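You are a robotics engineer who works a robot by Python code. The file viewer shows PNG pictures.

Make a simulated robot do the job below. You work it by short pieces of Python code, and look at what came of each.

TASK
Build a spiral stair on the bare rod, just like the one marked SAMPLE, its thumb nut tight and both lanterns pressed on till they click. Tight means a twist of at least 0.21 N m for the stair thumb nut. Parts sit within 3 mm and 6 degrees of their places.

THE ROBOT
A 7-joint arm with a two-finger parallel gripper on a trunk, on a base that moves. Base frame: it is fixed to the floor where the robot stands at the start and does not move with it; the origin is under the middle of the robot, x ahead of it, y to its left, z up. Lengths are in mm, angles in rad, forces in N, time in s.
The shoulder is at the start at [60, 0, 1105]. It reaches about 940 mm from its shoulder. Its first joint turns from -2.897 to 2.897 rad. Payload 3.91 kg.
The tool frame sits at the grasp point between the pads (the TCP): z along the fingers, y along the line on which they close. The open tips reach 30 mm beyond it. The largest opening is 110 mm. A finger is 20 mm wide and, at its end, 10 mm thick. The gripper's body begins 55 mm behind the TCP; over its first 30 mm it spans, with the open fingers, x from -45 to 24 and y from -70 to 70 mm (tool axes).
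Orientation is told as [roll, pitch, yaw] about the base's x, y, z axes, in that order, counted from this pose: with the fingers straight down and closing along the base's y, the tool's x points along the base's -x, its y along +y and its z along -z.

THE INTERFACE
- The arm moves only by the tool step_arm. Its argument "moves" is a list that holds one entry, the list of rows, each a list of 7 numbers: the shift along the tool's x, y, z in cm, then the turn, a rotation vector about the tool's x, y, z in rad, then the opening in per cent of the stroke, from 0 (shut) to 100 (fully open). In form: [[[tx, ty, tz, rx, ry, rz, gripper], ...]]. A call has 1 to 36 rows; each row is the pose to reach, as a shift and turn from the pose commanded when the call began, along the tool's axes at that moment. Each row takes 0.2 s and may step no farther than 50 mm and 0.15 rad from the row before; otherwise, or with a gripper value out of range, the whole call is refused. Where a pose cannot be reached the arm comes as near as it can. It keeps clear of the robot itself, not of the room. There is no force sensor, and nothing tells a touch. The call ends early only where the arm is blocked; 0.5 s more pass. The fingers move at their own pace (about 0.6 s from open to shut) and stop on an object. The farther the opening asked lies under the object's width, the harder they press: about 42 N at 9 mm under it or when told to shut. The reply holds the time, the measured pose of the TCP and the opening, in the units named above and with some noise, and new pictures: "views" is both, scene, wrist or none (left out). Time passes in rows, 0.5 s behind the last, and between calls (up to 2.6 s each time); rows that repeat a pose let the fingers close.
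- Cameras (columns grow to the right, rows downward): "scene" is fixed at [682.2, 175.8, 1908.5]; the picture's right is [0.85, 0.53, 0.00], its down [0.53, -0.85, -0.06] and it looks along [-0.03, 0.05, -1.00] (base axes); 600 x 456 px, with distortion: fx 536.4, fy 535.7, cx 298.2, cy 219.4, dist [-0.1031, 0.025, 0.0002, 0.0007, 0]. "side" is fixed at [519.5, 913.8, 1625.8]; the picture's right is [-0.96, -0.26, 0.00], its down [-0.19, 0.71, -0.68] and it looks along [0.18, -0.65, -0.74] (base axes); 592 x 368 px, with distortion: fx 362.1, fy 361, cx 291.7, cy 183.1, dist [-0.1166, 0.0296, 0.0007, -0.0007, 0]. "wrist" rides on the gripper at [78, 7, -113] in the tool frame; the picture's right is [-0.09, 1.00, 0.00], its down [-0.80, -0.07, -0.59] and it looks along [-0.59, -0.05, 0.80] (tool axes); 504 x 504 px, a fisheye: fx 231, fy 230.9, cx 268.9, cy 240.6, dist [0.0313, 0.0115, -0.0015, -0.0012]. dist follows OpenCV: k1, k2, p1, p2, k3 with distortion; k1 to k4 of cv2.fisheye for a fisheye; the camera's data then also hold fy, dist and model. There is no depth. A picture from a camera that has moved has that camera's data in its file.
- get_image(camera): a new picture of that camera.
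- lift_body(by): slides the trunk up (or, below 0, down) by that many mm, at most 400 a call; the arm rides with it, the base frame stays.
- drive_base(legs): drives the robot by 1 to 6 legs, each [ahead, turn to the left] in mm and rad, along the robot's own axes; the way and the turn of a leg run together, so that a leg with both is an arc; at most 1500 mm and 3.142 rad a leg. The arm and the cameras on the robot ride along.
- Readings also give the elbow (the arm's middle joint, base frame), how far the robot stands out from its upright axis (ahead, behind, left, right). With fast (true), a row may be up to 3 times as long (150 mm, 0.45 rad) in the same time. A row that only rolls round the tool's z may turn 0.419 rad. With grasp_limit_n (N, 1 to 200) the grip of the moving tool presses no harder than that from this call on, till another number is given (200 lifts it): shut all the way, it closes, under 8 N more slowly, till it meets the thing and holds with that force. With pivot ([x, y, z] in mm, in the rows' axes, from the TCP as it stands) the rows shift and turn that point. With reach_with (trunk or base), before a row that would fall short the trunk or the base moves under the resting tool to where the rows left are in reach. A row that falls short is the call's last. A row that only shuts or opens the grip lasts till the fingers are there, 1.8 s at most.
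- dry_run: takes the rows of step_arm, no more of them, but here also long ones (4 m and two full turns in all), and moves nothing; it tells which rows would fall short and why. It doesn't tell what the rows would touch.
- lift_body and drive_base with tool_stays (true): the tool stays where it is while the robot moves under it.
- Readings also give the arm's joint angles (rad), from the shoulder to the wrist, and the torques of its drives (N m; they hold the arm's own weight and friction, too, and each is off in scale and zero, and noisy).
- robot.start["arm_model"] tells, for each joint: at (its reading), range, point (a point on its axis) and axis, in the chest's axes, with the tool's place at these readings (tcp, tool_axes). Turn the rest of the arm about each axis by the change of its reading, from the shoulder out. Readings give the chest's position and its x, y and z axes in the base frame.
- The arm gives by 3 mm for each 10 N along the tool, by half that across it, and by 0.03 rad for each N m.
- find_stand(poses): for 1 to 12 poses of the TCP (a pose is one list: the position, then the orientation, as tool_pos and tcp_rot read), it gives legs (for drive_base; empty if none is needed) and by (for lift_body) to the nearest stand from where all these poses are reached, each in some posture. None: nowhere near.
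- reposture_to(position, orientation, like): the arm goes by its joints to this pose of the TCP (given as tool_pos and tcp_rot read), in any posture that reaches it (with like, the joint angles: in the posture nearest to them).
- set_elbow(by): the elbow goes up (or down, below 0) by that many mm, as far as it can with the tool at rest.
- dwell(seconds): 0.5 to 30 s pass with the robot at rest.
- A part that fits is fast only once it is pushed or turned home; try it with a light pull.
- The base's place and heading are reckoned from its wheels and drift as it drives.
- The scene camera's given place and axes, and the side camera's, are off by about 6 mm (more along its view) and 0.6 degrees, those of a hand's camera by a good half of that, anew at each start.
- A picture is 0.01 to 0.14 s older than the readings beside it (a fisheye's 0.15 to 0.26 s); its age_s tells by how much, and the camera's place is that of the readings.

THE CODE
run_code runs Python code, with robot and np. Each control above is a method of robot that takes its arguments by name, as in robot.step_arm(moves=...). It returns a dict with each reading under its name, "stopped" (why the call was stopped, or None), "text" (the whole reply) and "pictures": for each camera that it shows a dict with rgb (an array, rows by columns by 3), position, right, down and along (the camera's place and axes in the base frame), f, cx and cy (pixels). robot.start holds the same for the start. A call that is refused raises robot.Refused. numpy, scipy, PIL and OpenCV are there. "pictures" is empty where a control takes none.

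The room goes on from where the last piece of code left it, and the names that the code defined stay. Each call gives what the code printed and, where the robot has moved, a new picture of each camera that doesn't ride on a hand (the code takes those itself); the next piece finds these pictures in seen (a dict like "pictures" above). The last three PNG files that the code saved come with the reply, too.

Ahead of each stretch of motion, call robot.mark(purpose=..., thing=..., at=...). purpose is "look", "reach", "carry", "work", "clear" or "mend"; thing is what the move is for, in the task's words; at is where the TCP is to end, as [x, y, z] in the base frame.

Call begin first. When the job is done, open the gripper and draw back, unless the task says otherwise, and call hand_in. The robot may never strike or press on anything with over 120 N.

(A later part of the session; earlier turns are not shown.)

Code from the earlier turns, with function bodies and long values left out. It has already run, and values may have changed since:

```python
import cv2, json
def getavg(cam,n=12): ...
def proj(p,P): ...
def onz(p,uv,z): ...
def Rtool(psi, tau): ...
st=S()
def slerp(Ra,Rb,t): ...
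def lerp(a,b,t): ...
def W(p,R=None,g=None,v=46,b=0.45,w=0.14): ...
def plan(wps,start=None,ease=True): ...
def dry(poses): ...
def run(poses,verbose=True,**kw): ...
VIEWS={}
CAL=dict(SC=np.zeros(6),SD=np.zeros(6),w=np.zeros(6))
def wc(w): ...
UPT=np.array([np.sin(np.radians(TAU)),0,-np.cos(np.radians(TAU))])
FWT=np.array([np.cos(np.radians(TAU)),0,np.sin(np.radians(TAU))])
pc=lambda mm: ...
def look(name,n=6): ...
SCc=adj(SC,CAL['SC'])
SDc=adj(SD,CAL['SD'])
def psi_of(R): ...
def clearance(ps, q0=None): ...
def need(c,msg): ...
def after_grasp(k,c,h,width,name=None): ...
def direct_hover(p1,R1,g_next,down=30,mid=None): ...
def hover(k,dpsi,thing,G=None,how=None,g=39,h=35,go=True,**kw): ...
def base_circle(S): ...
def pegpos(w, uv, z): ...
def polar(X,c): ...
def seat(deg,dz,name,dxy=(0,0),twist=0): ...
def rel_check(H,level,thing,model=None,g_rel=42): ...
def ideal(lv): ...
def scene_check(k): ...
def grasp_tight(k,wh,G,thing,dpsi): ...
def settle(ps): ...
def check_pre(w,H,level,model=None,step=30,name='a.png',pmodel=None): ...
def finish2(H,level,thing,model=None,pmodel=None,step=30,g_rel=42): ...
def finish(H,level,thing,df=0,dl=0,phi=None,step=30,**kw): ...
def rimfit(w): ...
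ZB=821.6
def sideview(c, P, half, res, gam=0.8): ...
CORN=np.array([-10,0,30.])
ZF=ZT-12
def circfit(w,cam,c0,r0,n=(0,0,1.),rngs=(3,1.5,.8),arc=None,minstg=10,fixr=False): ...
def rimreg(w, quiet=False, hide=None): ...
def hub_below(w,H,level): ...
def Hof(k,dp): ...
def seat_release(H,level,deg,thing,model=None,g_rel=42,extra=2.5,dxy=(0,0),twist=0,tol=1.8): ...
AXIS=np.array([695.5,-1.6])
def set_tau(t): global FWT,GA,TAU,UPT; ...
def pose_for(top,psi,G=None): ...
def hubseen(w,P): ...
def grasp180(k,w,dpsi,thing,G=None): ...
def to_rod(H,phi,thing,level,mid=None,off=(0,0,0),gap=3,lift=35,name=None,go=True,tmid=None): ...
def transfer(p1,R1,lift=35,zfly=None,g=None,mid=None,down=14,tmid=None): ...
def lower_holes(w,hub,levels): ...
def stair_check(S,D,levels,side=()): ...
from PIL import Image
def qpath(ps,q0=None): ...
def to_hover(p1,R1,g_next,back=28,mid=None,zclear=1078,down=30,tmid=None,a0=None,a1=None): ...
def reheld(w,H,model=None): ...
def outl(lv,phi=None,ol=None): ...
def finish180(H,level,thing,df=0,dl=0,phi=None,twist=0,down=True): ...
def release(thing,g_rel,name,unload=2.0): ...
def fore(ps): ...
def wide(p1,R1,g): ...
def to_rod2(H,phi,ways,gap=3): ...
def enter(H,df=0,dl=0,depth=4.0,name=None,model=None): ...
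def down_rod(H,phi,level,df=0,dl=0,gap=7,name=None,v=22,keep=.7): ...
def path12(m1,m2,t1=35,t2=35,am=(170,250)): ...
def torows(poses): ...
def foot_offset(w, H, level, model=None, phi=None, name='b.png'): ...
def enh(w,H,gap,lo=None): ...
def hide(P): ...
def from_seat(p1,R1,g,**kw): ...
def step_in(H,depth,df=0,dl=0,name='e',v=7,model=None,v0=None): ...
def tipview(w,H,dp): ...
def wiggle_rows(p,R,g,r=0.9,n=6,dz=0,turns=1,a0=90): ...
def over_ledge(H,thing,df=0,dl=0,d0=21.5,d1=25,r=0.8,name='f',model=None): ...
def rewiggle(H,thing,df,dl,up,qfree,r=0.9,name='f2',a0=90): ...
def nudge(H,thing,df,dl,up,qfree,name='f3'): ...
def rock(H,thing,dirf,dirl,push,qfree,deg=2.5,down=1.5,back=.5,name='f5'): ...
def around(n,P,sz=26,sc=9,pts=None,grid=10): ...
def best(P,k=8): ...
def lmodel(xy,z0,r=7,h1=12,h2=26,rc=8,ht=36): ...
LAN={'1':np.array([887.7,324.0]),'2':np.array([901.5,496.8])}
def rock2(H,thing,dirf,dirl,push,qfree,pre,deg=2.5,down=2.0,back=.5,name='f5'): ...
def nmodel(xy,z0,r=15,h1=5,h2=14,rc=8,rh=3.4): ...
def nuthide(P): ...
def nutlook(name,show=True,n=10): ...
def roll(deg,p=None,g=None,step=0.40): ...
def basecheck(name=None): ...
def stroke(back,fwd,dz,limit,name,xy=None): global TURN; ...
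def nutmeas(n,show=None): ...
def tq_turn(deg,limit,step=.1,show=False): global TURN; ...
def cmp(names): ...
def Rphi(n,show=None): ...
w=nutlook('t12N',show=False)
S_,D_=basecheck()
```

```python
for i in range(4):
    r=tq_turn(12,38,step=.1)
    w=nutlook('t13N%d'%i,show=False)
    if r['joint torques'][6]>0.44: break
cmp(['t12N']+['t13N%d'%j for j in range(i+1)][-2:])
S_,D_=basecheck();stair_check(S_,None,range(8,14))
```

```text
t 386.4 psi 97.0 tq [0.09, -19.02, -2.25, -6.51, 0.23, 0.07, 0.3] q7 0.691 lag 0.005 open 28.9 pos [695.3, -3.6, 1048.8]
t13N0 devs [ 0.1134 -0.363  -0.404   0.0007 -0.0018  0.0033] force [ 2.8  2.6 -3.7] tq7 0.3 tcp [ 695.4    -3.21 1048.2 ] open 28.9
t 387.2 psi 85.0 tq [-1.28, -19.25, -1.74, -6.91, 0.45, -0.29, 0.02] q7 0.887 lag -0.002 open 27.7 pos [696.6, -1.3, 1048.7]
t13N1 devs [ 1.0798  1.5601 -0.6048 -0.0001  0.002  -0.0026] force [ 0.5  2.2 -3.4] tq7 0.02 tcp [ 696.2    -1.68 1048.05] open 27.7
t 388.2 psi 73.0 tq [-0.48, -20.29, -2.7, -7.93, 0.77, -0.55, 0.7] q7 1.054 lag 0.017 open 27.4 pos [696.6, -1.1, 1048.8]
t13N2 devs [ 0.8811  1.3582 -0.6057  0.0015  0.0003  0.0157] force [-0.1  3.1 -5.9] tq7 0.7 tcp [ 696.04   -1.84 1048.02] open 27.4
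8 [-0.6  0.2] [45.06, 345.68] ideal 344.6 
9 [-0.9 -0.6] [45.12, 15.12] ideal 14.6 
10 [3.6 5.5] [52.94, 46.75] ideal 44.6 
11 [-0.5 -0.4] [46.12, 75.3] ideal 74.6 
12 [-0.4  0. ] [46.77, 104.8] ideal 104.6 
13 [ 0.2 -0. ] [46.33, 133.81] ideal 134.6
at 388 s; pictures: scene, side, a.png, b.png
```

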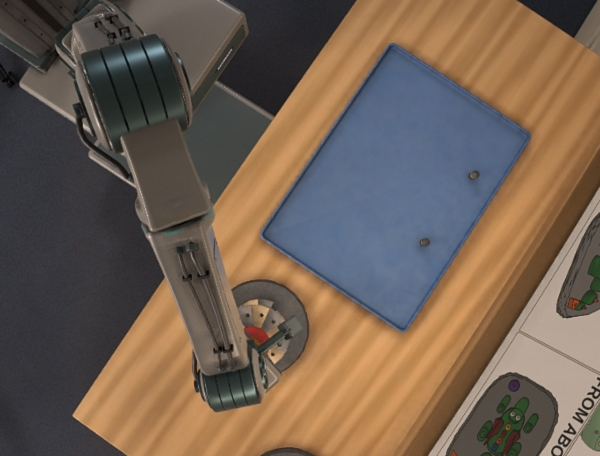

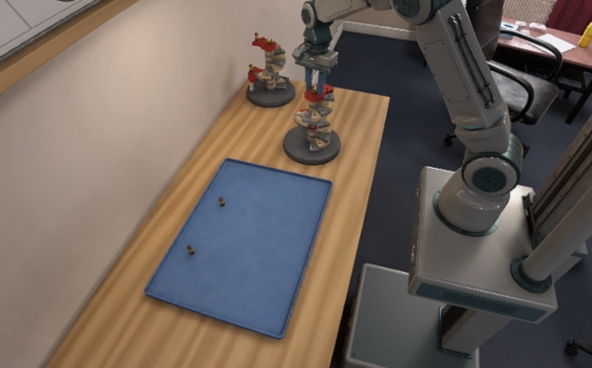

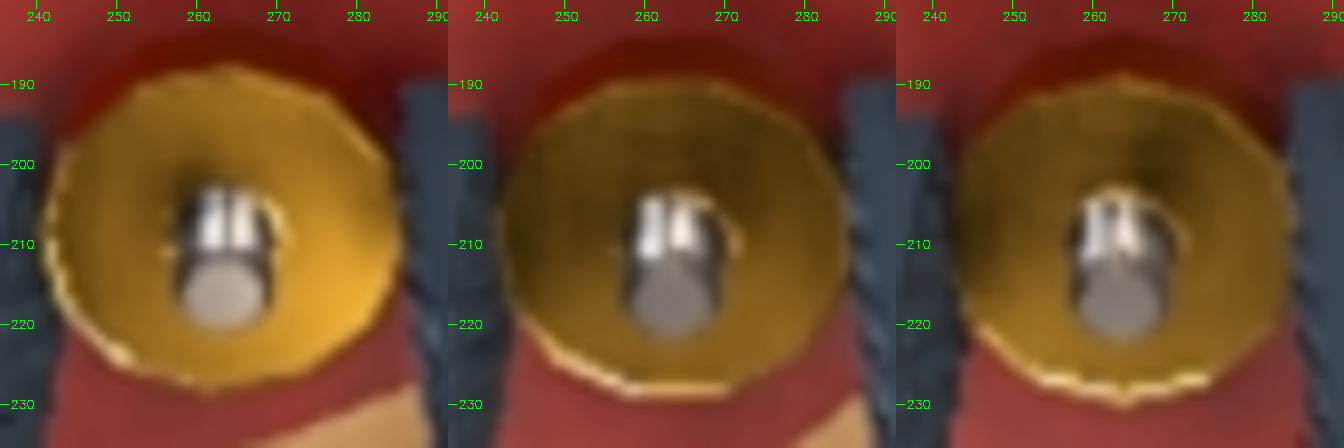

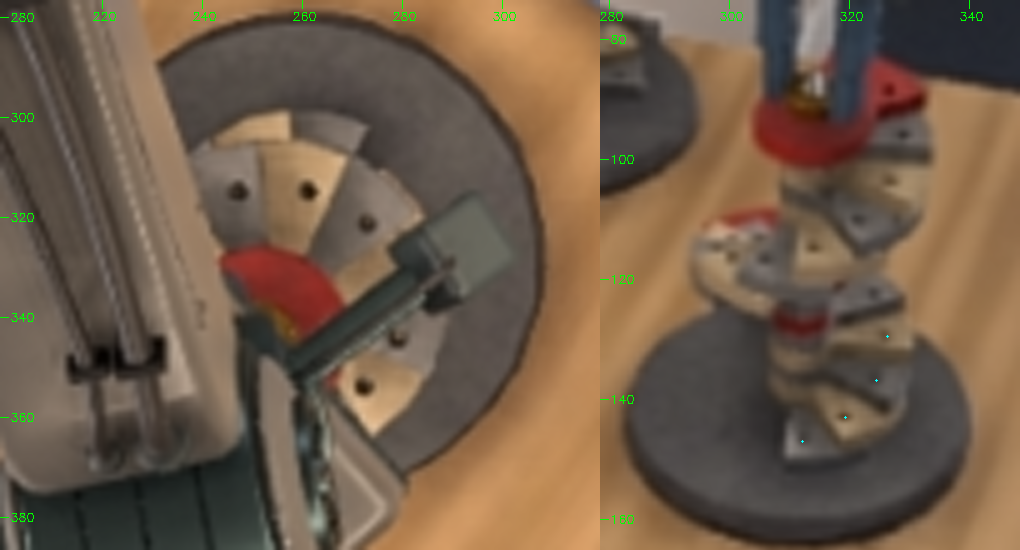

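```python
import inspect
print(st.p, st.g, psi_of(st.R) if 'psi_of' in globals() else None)
print({k:v for k,v in st.last.items() if k not in ('pictures','text')})
```

```text
[ 695.3   -2.9 1048.4] 18.18181818181818 73.0
{'stopped': None, 't': 388.2, 'tool_pos': [696.6, -1.1, 1048.8], 'tcp_rot': [-0.001, 0.002, -1.851], 'opening': 27.4, 'joint angles': [0.195, 0.562, -0.489, 1.646, 0.3, 1.011, 1.054], 'joint torques': [-0.48, -20.29, -2.7, -7.93, 0.77, -0.55, 0.7], 'elbow': [468.7, 217.0, 1408.1], "joints allow a turn about the tool's z of": [2.443, -5.061], 'trunk travel left (down, up)': [-550.0, 60.0], 'robot x, y, heading': [184.2, 284.5, -0.02], 'stands out': [575.0, 258.0, 258.0, 334.0], 'chest position': [185.0, 282.2, 1105.3], 'chest axes': [[0.9999, -0.0164, 0.0003], [0.0164, 0.9999, 0.0001], [-0.0003, -0.0001, 1.0]]}
at 388 s; pictures: none, as the robot has not moved
```

```python
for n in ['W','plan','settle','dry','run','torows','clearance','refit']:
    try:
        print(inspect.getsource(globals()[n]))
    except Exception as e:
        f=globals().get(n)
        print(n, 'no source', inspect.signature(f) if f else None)
S=getavg('scene',12);D=getavg('side',12)
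Image.fromarray(cv2.resize(S['rgb'],None,fx=2,fy=2,interpolation=cv2.INTER_CUBIC)).save('s.png')
Image.fromarray(cv2.resize(D['rgb'],None,fx=2,fy=2,interpolation=cv2.INTER_CUBIC)).save('d.png')
print(list(VIEWS.keys()))
print(type(SCc),type(SDc))
```

```text
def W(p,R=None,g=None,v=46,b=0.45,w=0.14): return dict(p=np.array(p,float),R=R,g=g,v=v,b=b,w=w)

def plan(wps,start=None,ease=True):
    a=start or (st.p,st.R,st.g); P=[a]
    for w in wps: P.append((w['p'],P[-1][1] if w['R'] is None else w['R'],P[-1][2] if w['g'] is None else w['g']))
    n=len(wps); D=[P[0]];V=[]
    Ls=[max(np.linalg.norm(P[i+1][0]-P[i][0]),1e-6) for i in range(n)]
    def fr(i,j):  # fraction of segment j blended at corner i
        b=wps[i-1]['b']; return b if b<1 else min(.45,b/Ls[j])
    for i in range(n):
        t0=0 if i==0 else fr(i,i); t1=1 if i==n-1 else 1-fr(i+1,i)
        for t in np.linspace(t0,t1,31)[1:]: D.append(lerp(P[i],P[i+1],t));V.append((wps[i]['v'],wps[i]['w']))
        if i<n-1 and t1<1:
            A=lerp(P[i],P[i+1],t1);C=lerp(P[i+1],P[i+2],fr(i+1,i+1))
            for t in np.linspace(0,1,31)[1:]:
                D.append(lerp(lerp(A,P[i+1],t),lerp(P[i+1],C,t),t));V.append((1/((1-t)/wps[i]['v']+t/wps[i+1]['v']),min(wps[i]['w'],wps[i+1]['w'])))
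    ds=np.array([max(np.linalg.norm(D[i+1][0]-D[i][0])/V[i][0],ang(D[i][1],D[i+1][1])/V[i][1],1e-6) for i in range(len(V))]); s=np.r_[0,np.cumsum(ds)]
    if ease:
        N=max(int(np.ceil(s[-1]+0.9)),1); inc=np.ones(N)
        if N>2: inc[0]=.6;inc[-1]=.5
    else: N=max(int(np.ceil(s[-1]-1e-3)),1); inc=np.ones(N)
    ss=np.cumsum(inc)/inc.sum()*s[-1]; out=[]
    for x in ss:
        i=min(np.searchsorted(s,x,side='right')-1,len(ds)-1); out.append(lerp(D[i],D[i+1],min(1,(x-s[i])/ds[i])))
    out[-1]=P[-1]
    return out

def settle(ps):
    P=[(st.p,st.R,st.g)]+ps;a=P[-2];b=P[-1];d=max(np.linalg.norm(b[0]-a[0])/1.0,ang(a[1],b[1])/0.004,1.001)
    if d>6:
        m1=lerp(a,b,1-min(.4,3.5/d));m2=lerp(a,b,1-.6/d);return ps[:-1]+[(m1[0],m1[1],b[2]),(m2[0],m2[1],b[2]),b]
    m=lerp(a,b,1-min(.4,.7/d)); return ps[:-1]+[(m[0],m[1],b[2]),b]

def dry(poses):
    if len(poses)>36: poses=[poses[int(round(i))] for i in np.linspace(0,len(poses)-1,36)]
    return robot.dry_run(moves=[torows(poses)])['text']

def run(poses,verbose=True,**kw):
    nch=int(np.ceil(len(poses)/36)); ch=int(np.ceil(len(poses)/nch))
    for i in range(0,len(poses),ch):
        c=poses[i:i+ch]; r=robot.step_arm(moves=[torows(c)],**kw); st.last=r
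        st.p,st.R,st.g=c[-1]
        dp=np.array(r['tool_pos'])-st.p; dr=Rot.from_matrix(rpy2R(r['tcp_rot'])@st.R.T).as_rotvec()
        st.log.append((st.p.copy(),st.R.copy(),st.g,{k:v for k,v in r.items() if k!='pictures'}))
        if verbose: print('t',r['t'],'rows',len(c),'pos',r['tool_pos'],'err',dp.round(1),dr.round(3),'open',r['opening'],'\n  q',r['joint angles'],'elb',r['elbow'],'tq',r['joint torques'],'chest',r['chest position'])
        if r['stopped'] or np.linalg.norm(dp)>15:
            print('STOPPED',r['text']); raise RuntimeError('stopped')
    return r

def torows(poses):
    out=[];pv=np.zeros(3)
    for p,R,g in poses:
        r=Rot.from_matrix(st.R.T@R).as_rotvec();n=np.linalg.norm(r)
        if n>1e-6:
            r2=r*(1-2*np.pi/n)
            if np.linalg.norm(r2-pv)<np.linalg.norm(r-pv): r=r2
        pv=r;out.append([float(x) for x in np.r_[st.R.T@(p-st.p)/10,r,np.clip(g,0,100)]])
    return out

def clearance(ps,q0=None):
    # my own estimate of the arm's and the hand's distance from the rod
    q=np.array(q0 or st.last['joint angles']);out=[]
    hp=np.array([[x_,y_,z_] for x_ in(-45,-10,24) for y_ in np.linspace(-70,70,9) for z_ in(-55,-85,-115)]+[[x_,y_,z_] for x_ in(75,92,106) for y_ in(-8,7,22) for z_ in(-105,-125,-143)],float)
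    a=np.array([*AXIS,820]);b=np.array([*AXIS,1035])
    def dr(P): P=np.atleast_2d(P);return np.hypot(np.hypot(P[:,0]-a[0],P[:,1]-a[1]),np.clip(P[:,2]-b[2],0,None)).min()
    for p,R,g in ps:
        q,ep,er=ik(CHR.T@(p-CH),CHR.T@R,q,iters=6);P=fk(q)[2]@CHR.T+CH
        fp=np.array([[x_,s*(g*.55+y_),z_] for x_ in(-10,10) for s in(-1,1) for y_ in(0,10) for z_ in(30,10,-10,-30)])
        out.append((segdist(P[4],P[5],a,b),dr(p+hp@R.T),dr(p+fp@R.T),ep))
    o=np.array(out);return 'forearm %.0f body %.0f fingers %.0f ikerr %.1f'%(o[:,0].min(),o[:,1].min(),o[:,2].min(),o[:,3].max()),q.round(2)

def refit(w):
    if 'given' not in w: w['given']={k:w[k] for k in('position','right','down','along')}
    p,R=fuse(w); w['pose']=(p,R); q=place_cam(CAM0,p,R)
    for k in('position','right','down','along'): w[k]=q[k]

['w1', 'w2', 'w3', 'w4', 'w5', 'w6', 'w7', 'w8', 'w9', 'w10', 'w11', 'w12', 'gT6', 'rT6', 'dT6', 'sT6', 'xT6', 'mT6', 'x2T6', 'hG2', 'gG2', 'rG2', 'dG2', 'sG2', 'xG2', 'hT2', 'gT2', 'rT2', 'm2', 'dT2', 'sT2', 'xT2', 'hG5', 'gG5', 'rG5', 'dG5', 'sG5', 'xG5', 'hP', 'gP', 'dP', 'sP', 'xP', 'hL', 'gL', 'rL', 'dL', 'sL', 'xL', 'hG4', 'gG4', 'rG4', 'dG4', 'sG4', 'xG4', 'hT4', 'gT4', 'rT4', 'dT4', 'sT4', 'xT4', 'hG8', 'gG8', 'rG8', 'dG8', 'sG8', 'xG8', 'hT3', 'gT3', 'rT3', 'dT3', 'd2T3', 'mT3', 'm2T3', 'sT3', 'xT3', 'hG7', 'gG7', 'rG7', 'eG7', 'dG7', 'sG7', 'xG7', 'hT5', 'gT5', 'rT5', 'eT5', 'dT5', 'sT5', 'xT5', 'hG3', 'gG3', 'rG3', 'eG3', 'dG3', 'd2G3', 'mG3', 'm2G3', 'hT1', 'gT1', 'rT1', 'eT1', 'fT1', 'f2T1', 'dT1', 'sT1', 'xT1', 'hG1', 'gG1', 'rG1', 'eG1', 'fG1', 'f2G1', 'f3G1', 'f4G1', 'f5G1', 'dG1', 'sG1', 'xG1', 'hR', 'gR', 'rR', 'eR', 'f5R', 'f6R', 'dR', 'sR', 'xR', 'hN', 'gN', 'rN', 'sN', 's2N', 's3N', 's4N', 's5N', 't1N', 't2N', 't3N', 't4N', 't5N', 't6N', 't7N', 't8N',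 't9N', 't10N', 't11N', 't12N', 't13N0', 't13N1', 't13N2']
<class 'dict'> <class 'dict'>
at 388 s; pictures: s.png, d.png
```

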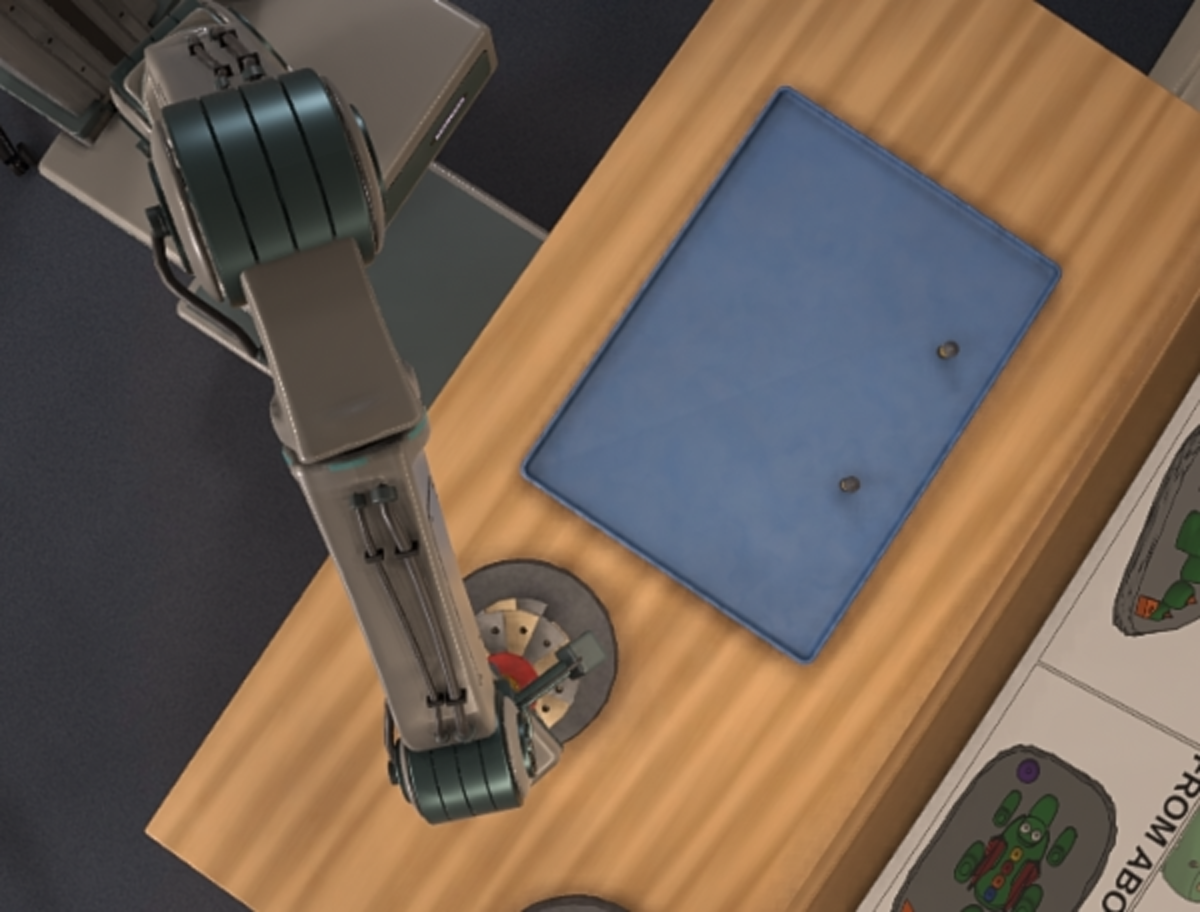

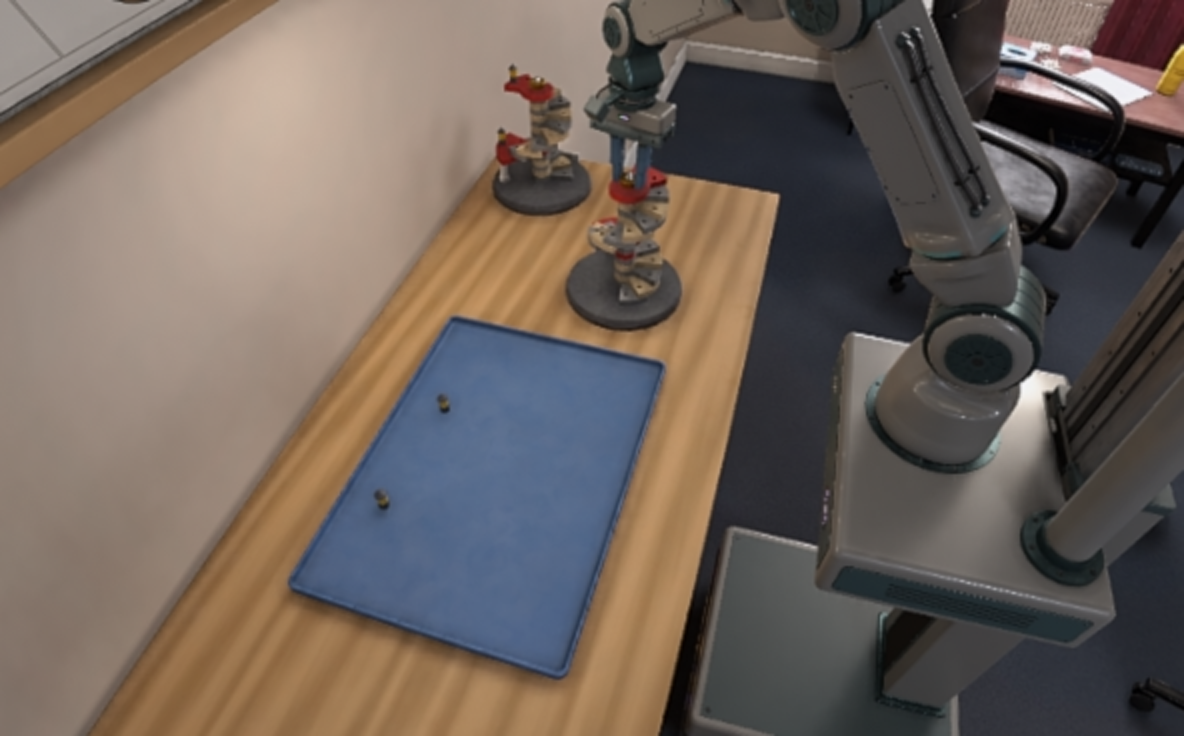

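```python
print(CAL)
def tile(ims,nc):
    while len(ims)%nc: ims.append(np.zeros_like(ims[0]))
    return np.vstack([np.hstack(ims[i:i+nc]) for i in range(0,len(ims),nc)])
P1=np.array([*LAN['1'],ZF+18]);P2=np.array([*LAN['2'],ZF+18])
print(best(P1),best(P2))
ims=[around(n,P1,sz=20,sc=9) for n in best(P1,4)]+[around(n,P2,sz=20,sc=9) for n in best(P2,4)]
Image.fromarray(tile(ims,4)).save('a.png')
PL=np.array([706.6,-75,897.]);PR=np.array([684,-52.5,1017.])
names=list(VIEWS.keys())
def best2(P,first,k=8,vmax=490):
    o=[]
    for n in names[names.index(first):]:
        c=wc(VIEWS[n]);d=P-c['position'];u=proj(c,P)[0]
        if d@c['along']>0 and 10<u[0]<494 and 10<u[1]<vmax: o.append((round(np.linalg.norm(d)),n,u.round()))
    return sorted(o,key=lambda x:x[0])[:k]
print(best2(PL,'sL',30));print(best2(PR,'sR',30))
```

```text
{'SC': array([ 0.70277676,  0.66087991, -2.58296756, -0.00576441, -0.00524122,  0.00014543]), 'SD': array([ 4.89607617, -3.98280854,  3.81903119, -0.00559439, -0.00005167,  0.00027328]), 'w': array([ 3.23987233,  2.34651138,  4.65020462, -0.00183132,  0.00418239,  0.00095509])}
['gN', 'hN', 'gG8', 'gR', 'hG8', 'gP', 'hR', 'gT5'] ['gT1', 'gL', 'gN', 'hN', 'hT1', 'hL', 'gG3', 'gT4']
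[(176, 'sG4', array([191., 284.])), (183, 'sL', array([269., 119.])), (184, 'dG4', array([195., 282.])), (184, 'sG8', array([346., 274.])), (188, 'xG4', array([197., 282.])), (190, 'sT4', array([176., 238.])), (192, 'dG8', array([343., 273.])), (193, 'xL', array([270., 128.])), (196, 'xG8', array([343., 274.])), (198, 'dT4', array([180., 238.])), (202, 'xT4', array([181., 237.])), (208, 'sG7', array([319., 293.])), (215, 'dG7', array([317., 294.])), (217, 'sT3', array([211., 158.])), (218, 'mT3', array([216., 154.])), (220, 'm2T3', array([217., 155.])), (220, 'xG7', array([317., 293.])), (223, 'dT3', array([217., 156.])), (223, 'd2T3', array([217., 156.])), (230, 'xT3', array([215., 161.])), (237, 'sT5', array([281., 149.])), (244, 'dT5', array([281., 152.])), (246, 'mG3', array([219., 271.])), (246, 'm2G3', array([219., 271.])), (249, 'xT5', array([281., 153.])), (250, 'dG3', array([219., 269.])), (250, 'd2G3', array([219., 269.])), (257, 'sT1', array([205., 238.])), (264, 'dT1', array([206., 237.])), (265, 't6N', array([293.,  98.]))]
[(149, 't11N', array([217., 144.])), (152, 's5N', array([314., 145.])), (152, 't6N', array([321., 153.])), (154, 's4N', array([314., 145.])), (157, 'sR', array([243., 140.])), (158, 's3N', array([312., 144.])), (162, 's2N', array([311., 142.])), (165, 'sN', array([311., 142.])), (168, 't5N', array([337., 204.])), (169, 'xR', array([247., 146.])), (169, 'rN', array([309., 138.])), (170, 't2N', array([334., 214.])), (171, 't3N', array([334., 210.])), (171, 't4N', array([334., 213.])), (172, 't1N', array([334., 212.])), (173, 't10N', array([333., 217.])), (177, 't7N', array([197., 220.])), (180, 't8N', array([203., 229.])), (187, 't12N', array([235., 254.])), (188, 't13N0', array([248., 257.])), (189, 't13N2', array([273., 260.])), (190, 't9N',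 array([275., 259.])), (190, 't13N1', array([261., 261.]))]
at 388 s; pictures: a.png
```

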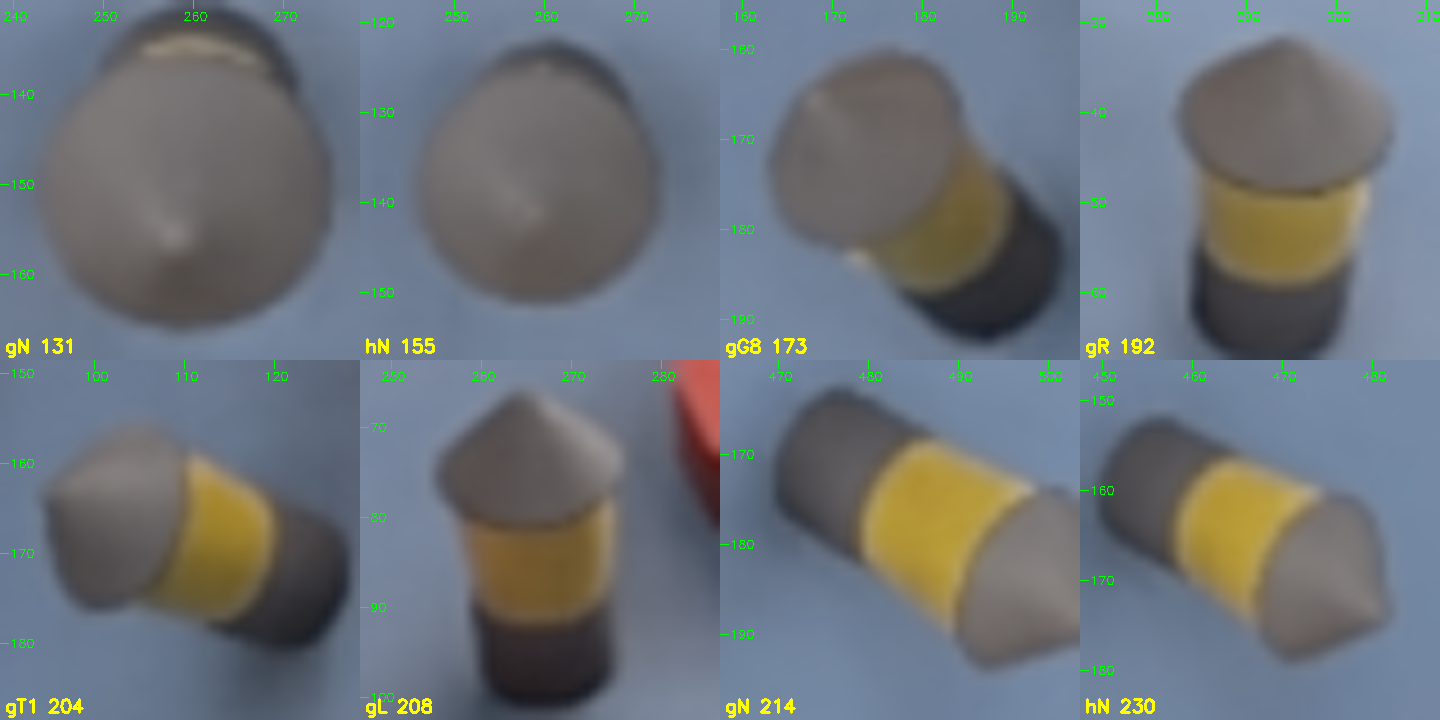

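```python
ims=[around(n,PL,sz=20,sc=9) for n in ['sL','xL','sT4','sG4','dG8','sT3','sG7','sT5']]
Image.fromarray(tile(ims,4)).save('a.png')
ims=[around(n,PR,sz=20,sc=9) for n in ['t11N','s5N','t6N','sR','xR','t5N','t7N','t12N']]
Image.fromarray(tile(ims,4)).save('b.png')
ims=[around(n,P1,sz=24,sc=8,pts=lmodel(LAN['1'],ZF)) for n in best(P1,4)]+[around(n,P2,sz=24,sc=8,pts=lmodel(LAN['2'],ZF)) for n in best(P2,4)]
Image.fromarray(tile(ims,4)).save('c.png')
```

```text
at 388 s; pictures: a.png, b.png, c.png
```

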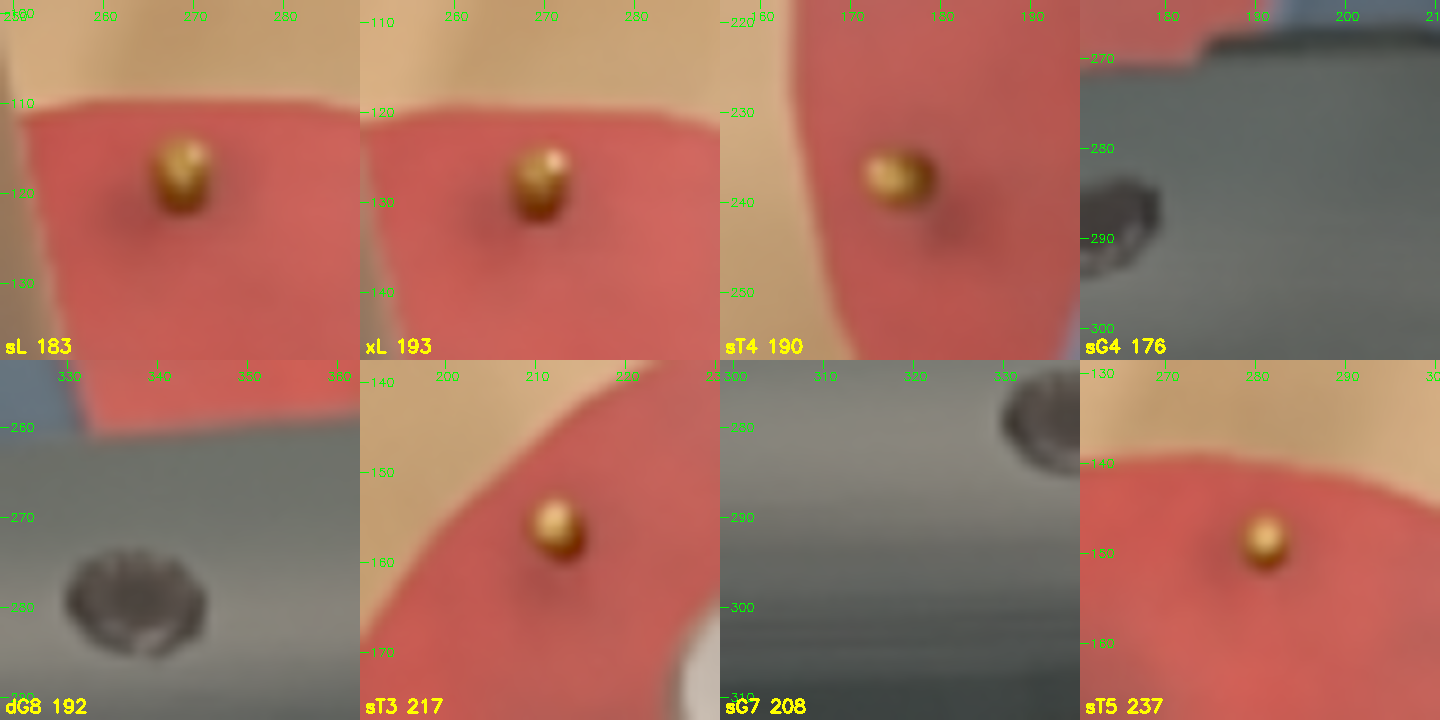

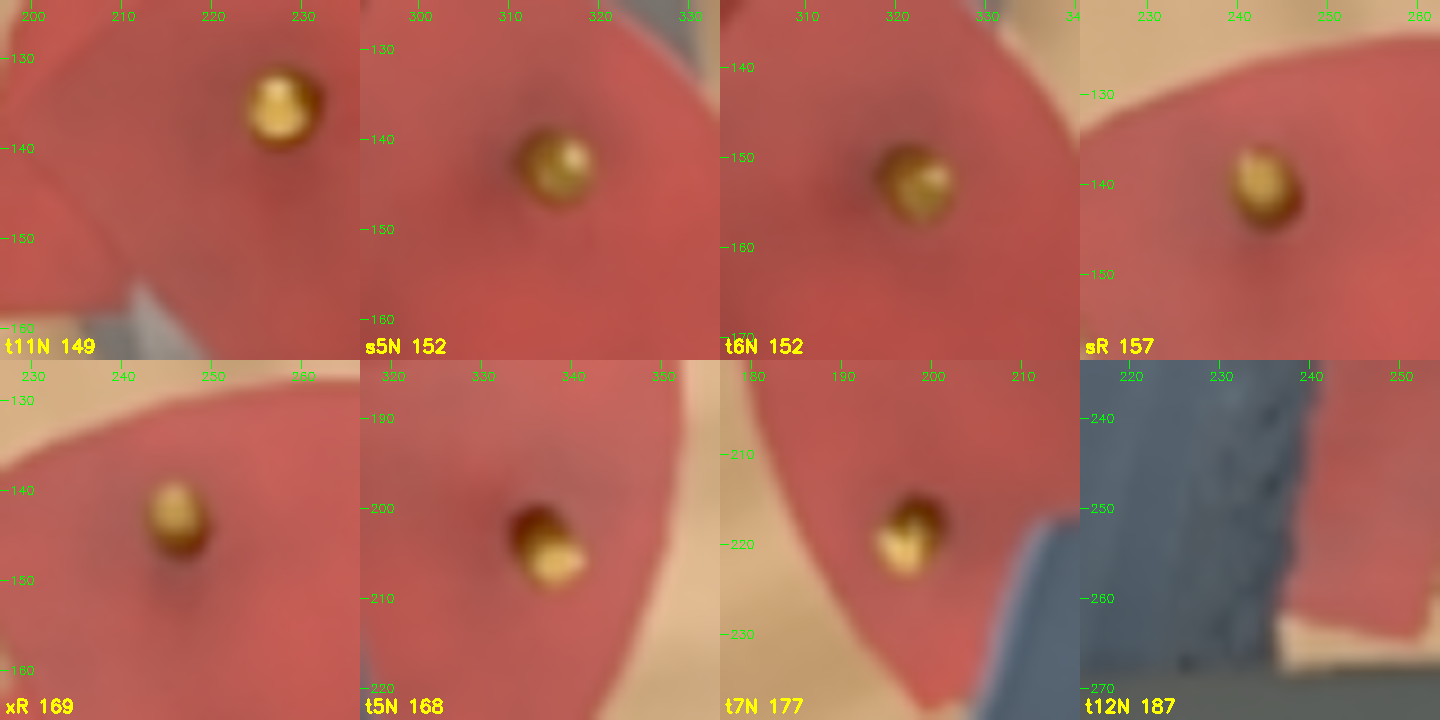

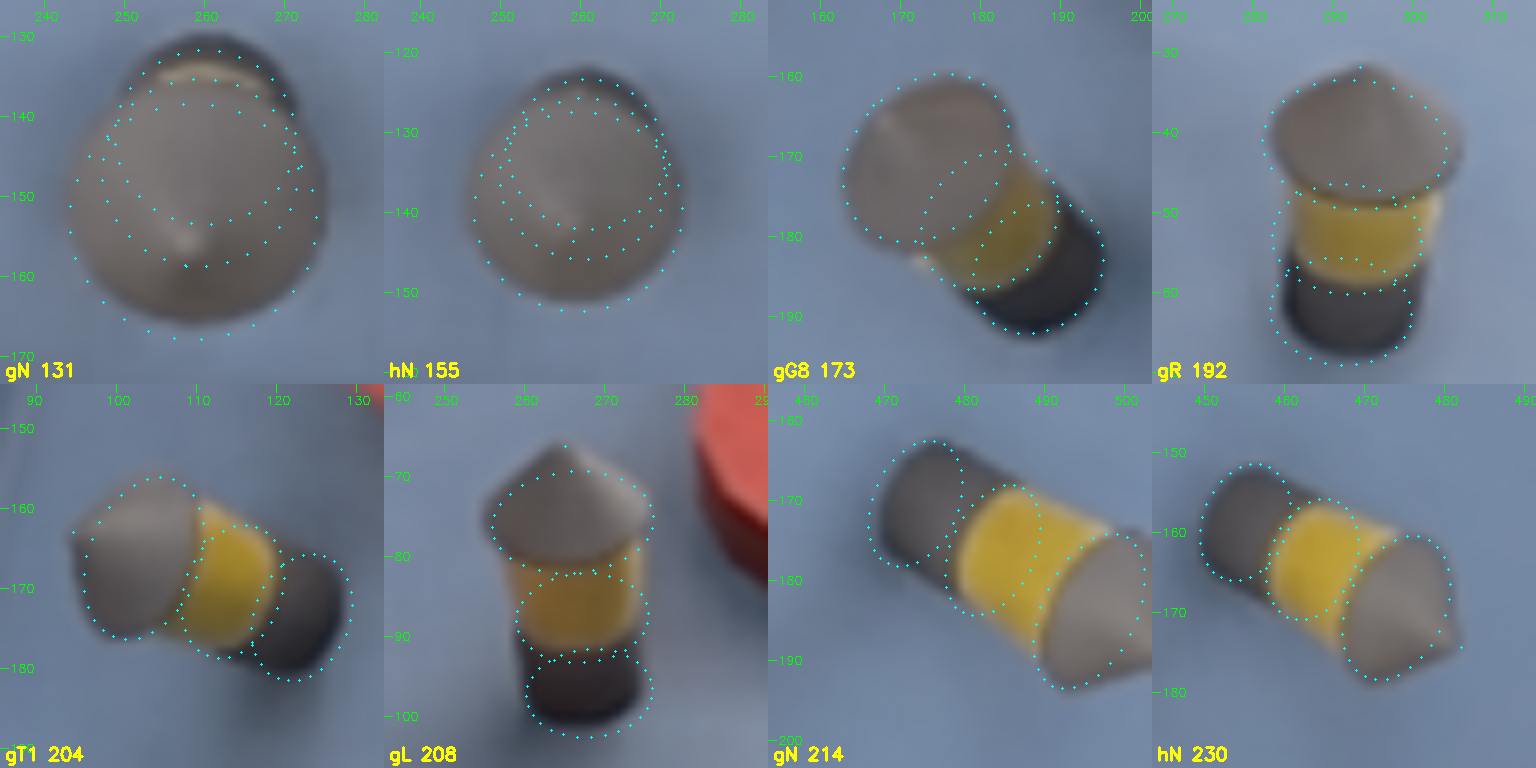

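```python
def brass(w,uv,R=16):
    u,v=int(round(uv[0])),int(round(uv[1]));I=w['f32'][v-R:v+R+1,u-R:u+R+1]
    m=(I[...,1]-I[...,2])/(I.sum(2)+30);m=np.clip(m-np.median(m)-.03,0,.05)
    if m.sum()<.3: return None,0
    Y,X=np.mgrid[v-R:v+R+1,u-R:u+R+1];return np.array([(m*X).sum(),(m*Y).sum()])/m.sum(),m.sum()/.05
for n in names[names.index('sR'):]:
    w=VIEWS[n];c=wc(w);u=proj(c,PR)[0]
    if not(20<u[0]<480 and 20<u[1]<480): continue
    uv,a=brass(w,u)
    if uv is None: print(n,'none');continue
    X=onz(c,uv,1016.5)[0];print(n,u.round(),uv.round(1),round(a),X.round(1),polar(X,np.array(AXIS)),round(psi_of(w['cmd'][1])),w['cmd'][0].round(1),w['rd']['t'])
Image.fromarray(np.hstack([VIEWS[n]['rgb'] for n in('t10N','t11N','t12N')])).save('a.png')
w=look('now',8)
Image.fromarray(cv2.resize(w['rgb'],None,fx=2,fy=2,interpolation=cv2.INTER_CUBIC)).save('b.png')
```

```text
sR [243. 140.] [238.  132.1] 141 [ 684.4  -59.5 1016.5] (np.float64(58.92), np.float64(259.14)) 246 [ 699.1    3.6 1030.9] 314.0
xR [247. 146.] [241.8 138.3] 87 [ 684.5  -59.5 1016.5] (np.float64(58.92), np.float64(259.25)) 246 [ 699.1    3.6 1044.9] 315.3
rN [309. 138.] [310.9 136.8] 52 [ 682.9  -53.6 1016.5] (np.float64(53.54), np.float64(256.42)) 300 [ 695.3   -2.  1070.6] 325.7
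sN [311. 142.] [311.8 140.4] 57 [ 684.1  -54.  1016.5] (np.float64(53.65), np.float64(257.7)) 300 [ 695.6   -3.2 1064.4] 326.7
s2N [311. 142.] [312.5 141.9] 62 [ 682.9  -53.  1016.5] (np.float64(52.95), np.float64(256.29)) 300 [ 695.3   -2.9 1061.4] 327.7
s3N [312. 144.] [314.3 141.9] 60 [ 683.4  -54.1 1016.5] (np.float64(53.92), np.float64(257.02)) 300 [ 695.3   -2.9 1057.9] 328.5
s4N [314. 145.] [314.9 142.8] 65 [ 684.1  -54.2 1016.5] (np.float64(53.85), np.float64(257.8)) 300 [ 695.3   -2.9 1054.4] 329.4
s5N [314. 145.] [315.4 143.1] 65 [ 683.7  -54.1 1016.5] (np.float64(53.82), np.float64(257.37)) 300 [ 695.3   -2.9 1050.9] 330.1
t1N [334. 212.] [341.5 218.5] 133 [ 677.5  -59.  1016.5] (np.float64(60.12), np.float64(252.55)) 360 [ 695.3   -2.9 1049.7] 333.6
t2N [334. 214.] [340.3 222.2] 108 [ 675.9  -57.7 1016.5] (np.float64(59.38), np.float64(250.75)) 360 [ 695.3   -2.9 1048.7] 341.0
t3N [334. 210.] [342.1 216.2] 127 [ 678.3  -59.  1016.5] (np.float64(59.94), np.float64(253.36)) 360 [ 695.3   -2.9 1050. ] 348.8
t4N [334. 213.] [342.  218.6] 138 [ 678.4  -59.4 1016.5] (np.float64(60.24), np.float64(253.52)) 360 [ 695.3   -2.9 1049.2] 357.1
t5N [337. 204.] [345.4 208.9] 143 [ 678.7  -59.  1016.5] (np.float64(59.8), np.float64(253.69)) 352 [ 695.3   -2.9 1049.2] 358.3
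t6N [321. 153.] [324.8 150.5] 80 [ 682.8  -55.2 1016.5] (np.float64(55.1), np.float64(256.66)) 307 [ 695.3   -2.9 1049.2] 360.0
t7N [197. 220.] [188.3 225.9] 253 [ 684.9  -62.7 1016.5] (np.float64(62.02), np.float64(260.14)) 157 [ 695.3   -2.9 1048.9] 366.3
t8N [203. 229.] [194. 235.] 248 [ 683.8  -62.8 1016.5] (np.float64(62.34), np.float64(259.14)) 147 [ 695.3   -2.9 1048.9] 367.4
t9N [275. 259.] [276.  257.7] 45 [ 684.7  -52.3 1016.5] (np.float64(51.79), np.float64(257.97)) 72 [ 695.3   -2.9 1048.9] 372.3
t10N [333. 217.] [340.2 223. ] 158 [ 678.2  -59.  1016.5] (np.float64(59.93), np.float64(253.25)) 4 [ 695.3   -2.9 1048.9] 376.4
t11N [217. 144.] [226.1 137.1] 78 [ 676.9  -51.3 1016.5] (np.float64(53.09), np.float64(249.45)) 229 [ 695.3   -2.9 1048.4] 381.5
t12N [235. 254.] [244.  259.1] 226 [ 692.   -56.5 1016.5] (np.float64(55.0), np.float64(266.39)) 109 [ 695.3   -2.9 1048.4] 385.2
t13N0 [248. 257.] [244.5 260.2] 87 [ 680.9  -56.  1016.5] (np.float64(56.33), np.float64(254.99)) 97 [ 695.3   -2.9 1048.4] 386.4
t13N1 [261. 261.] [256.7 259. ] 48 [ 680.9  -50.7 1016.5] (np.float64(51.19), np.float64(253.42)) 85 [ 695.3   -2.9 1048.4] 387.2
t13N2 [273. 260.] [270.9 258.6] 42 [ 682.6  -50.7 1016.5] (np.float64(50.73), np.float64(255.27)) 73 [ 695.3   -2.9 1048.4] 388.2
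at 388 s; pictures: a.png, b.png
```

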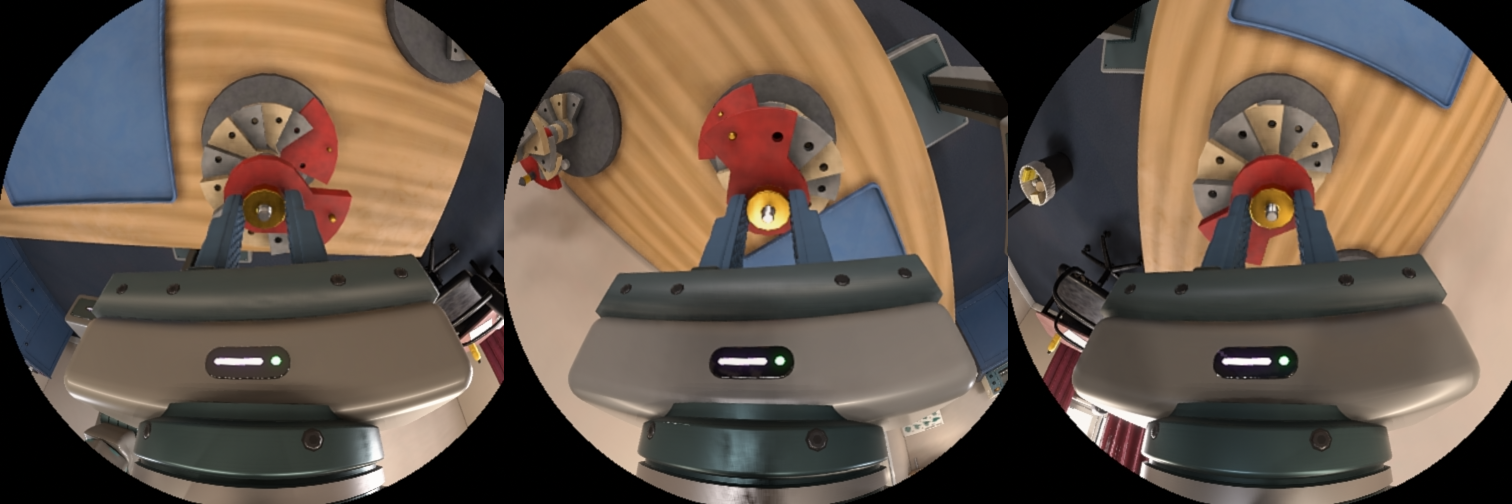

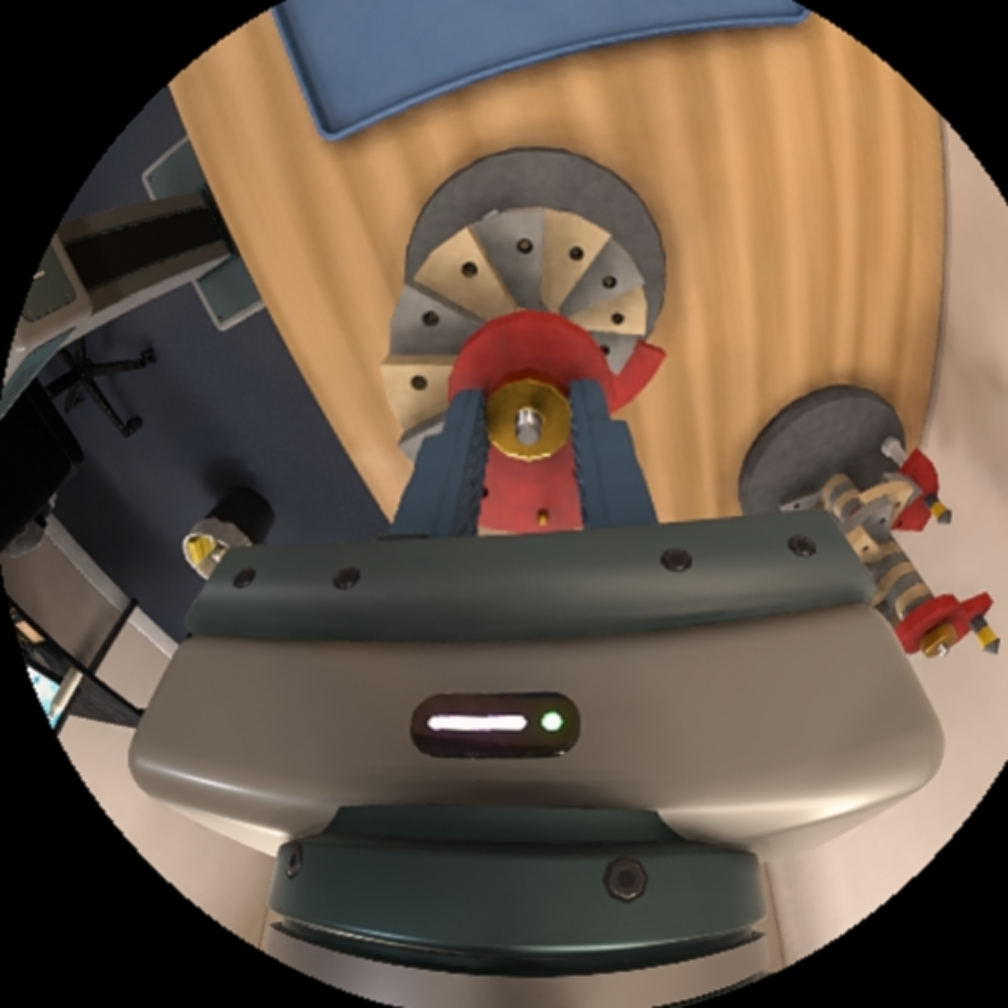

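```python
print(CORN,ZF,AXIS,ZB)
set_tau(45)
LB=CORN-5.5*UPT-1*FWT
print(LB)
def lpose(P,psi,tau=45,lb=None):
    R=Rtool(psi,tau);return np.array(P,float)-R@(LB if lb is None else lb),R
for psi in (30,45,60,75):
    p,R=lpose([*LAN['1'],ZF+35],psi)
    ps=plan([W(st.p+[0,0,32],g=pc(36),b=10),W([790,150,1060],slerp(st.R,R,.5) if 'slerp' in globals() else lerp((st.p,st.R,0),(p,R,0),.5)[1]),W(p,R,pc(30))])
    Q=qpath(ps);print(psi,len(ps),Q[-1].round(2),np.abs(np.diff(Q,axis=0)).max(0).round(2),clearance(ps)[0])
    for psi2 in (45,60,75):
        p2,R2=lpose([706.6,-75,893+20],psi2)
        ps2=plan([W(p+[0,0,200]),W([700,-20,1110],R2),W(p2-R2@FWT*50+[0,0,100]),W(p2)],start=(p,R,0))
        Q2=qpath(ps2,Q[-1]);print('   ',psi2,len(ps2),Q2[-1].round(2),np.abs(np.diff(Q2,axis=0)).max(0).round(2),clearance(ps2,list(Q[-1]))[0])
```

```text
[-10.   0.  30.] 805.3670856940961 [695.5  -1.6] 821.6
[-14.59619408   0.          33.18198052]
30 12 [0.21 0.89 0.2  1.8  2.11 0.35 0.43] [0.14 0.1  0.19 0.04 0.62 0.15 0.54] forearm 202 body 86 fingers 20 ikerr 0.0
    45 18 [0.93 0.87 0.02 1.51 0.88 1.1  0.87] [0.08 0.09 0.09 0.07 0.29 0.11 0.32] forearm 210 body 73 fingers 34 ikerr 0.0
    60 18 [0.94 0.96 0.08 1.31 0.69 1.29 0.85] [0.08 0.09 0.09 0.1  0.29 0.13 0.32] forearm 206 body 73 fingers 35 ikerr 0.0
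    75 18 [0.94 1.06 0.16 1.11 0.49 1.47 0.8 ] [0.08 0.11 0.09 0.14 0.29 0.16 0.32] forearm 205 body 73 fingers 37 ikerr 0.0
45 12 [0.35 0.96 0.33 1.69 1.4  0.39 0.82] [0.03 0.09 0.1  0.03 0.18 0.09 0.16] forearm 191 body 86 fingers 20 ikerr 0.0
    45 18 [0.93 0.87 0.02 1.51 0.88 1.1  0.87] [0.08 0.1  0.07 0.07 0.08 0.08 0.14] forearm 207 body 73 fingers 34 ikerr 0.0
    60 18 [0.94 0.96 0.07 1.31 0.69 1.29 0.85] [0.08 0.1  0.07 0.1  0.08 0.1  0.14] forearm 205 body 73 fingers 35 ikerr 0.0
    75 18 [0.94 1.06 0.16 1.11 0.49 1.47 0.8 ] [0.08 0.11 0.07 0.14 0.08 0.12 0.14] forearm 205 body 74 fingers 37 ikerr 0.0
60 12 [0.29 1.   0.2  1.54 1.09 0.65 0.97] [0.03 0.09 0.1  0.03 0.1  0.07 0.08] forearm 188 body 86 fingers 20 ikerr 0.0
    45 18 [0.93 0.87 0.02 1.51 0.88 1.1  0.87] [0.08 0.09 0.04 0.06 0.03 0.08 0.08] forearm 205 body 72 fingers 34 ikerr 0.0
    60 18 [0.94 0.96 0.08 1.31 0.69 1.29 0.85] [0.08 0.09 0.04 0.09 0.04 0.09 0.08] forearm 205 body 73 fingers 36 ikerr 0.0
    75 18 [0.95 1.06 0.16 1.11 0.49 1.47 0.81] [0.08 0.11 0.04 0.14 0.06 0.1  0.08] forearm 207 body 74 fingers 37 ikerr 0.0
75 12 [0.26 1.07 0.15 1.35 0.89 0.9  1.  ] [0.04 0.09 0.11 0.06 0.07 0.04 0.05] forearm 195 body 86 fingers 20 ikerr 0.0
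    45 18 [0.93 0.87 0.02 1.51 0.88 1.1  0.87] [0.08 0.08 0.03 0.06 0.02 0.08 0.06] forearm 205 body 72 fingers 34 ikerr 0.0
    60 18 [0.94 0.96 0.08 1.31 0.68 1.29 0.85] [0.08 0.09 0.03 0.09 0.03 0.09 0.06] forearm 207 body 73 fingers 36 ikerr 0.0
    75 18 [0.95 1.06 0.16 1.11 0.49 1.47 0.81] [0.08 0.11 0.03 0.14 0.05 0.1  0.06] forearm 211 body 74 fingers 37 ikerr 0.0
at 388 s; pictures: none, as the robot has not moved
```

```python
PSL=70
p1,R1=lpose([*LAN['1'],ZF+9],PSL)
p_up=st.p+[0,0,36]
ps0=[(st.p.copy(),st.R.copy(),pc(36))]+plan([W(st.p+[0,0,14],g=pc(36),v=20)],start=(st.p,st.R,pc(36)),ease=False)
a=ps0[-1]
mid=np.array([790,150,1050.])
ps=settle(plan([W(p_up+[0,0,6],b=14,v=30),W(mid,Rtool(72,24),pc(32)),W(p1+[0,0,55],R1,pc(30),b=25),W(p1,v=24)],start=a))
print(len(ps),clearance(ps0+ps));print(dry(ps0+ps))
for p,R,g in ps0+ps: print(p.round(1),round(g,1),(p+R@CORN).round(1))
```

```text
15 ('forearm 195 body 69 fingers 20 ikerr 0.0', array([0.25, 1.09, 0.13, 1.4 , 1.  , 0.82, 0.94]))
every row is in reach
[ 695.3   -2.9 1048.4] 32.7 [ 692.4  -12.5 1018.4]
[ 695.3   -2.9 1062.4] 32.7 [ 692.4  -12.5 1032.4]
[ 695.4   -2.8 1080.4] 32.7 [ 692.5  -12.3 1050.4]
[ 715.   29. 1082.] 32.0 [ 712.9   21.9 1051.2]
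[ 738.6   67.  1071.9] 31.1 [ 737.4   63.1 1040.6]
[ 761.9  104.8 1060.6] 30.2 [ 761.7  104.  1029. ]
[ 784.   141.2 1043.6] 29.5 [ 784.7  143.2 1012. ]
[ 804.6  175.9 1021.8] 28.9 [806.2 180.4 990.5]
[823.8 208.8 996.2] 28.4 [826.2 215.6 965.4]
[842.  240.1 968.1] 28.1 [845.1 249.  937.9]
[860.  271.4 939.7] 27.7 [863.9 282.2 910.3]
[877.2 301.2 911.4] 27.4 [881.8 313.9 882.8]
[883.1 311.4 884.2] 27.3 [887.9 324.7 855.9]
[883.2 311.7 860.1] 27.3 [888.  324.9 831.8]
[883.2 311.7 851.7] 27.3 [888.  324.9 823.4]
[883.2 311.7 848.8] 27.3 [888.  324.9 820.5]
[883.2 311.7 848.2] 27.3 [888.  324.9 819.9]
at 388 s; pictures: scene, side
```

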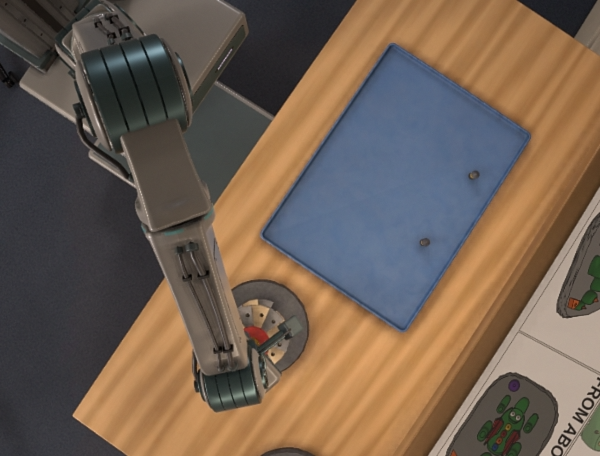

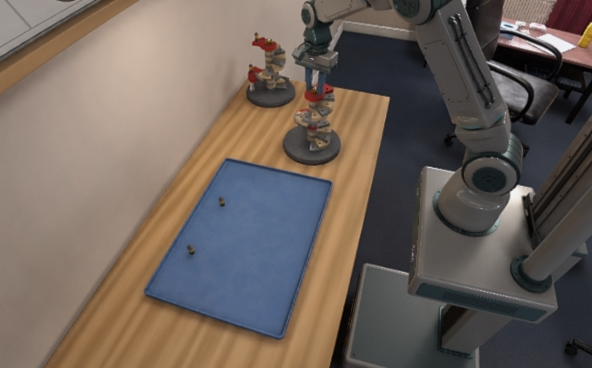

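```python
for k in '12':
    print(k,proj(SCc,[*LAN[k],ZF+26])[0].round(1))
robot.mark(purpose='clear',thing='stair thumb nut',at=[float(x) for x in p_up])
full=ps0+ps
run(full[:3],grasp_limit_n=200) if False else None
# let go and rise, then on to the lantern
r=run(full[:3],verbose=True)
w=look('xN',6)
Image.fromarray(cv2.resize(w['rgb'],None,fx=2,fy=2,interpolation=cv2.INTER_CUBIC)).save('a.png')
```

```text
1 [425.8 241.9]
2 [474.8 173.9]
t 389.3 rows 3 pos [696.1, -0.6, 1081.7] err [0.7 2.2 1.3] [-0.     0.    -0.002] open 36.6 
  q [0.182, 0.522, -0.508, 1.606, 0.278, 1.086, 1.091] elb [452.7, 221.8, 1418.4] tq [0.6, -18.67, -2.54, -6.82, 0.03, 0.02, 0.04] chest [185.6, 282.2, 1105.3]
at 389 s; pictures: scene, side, a.png
```

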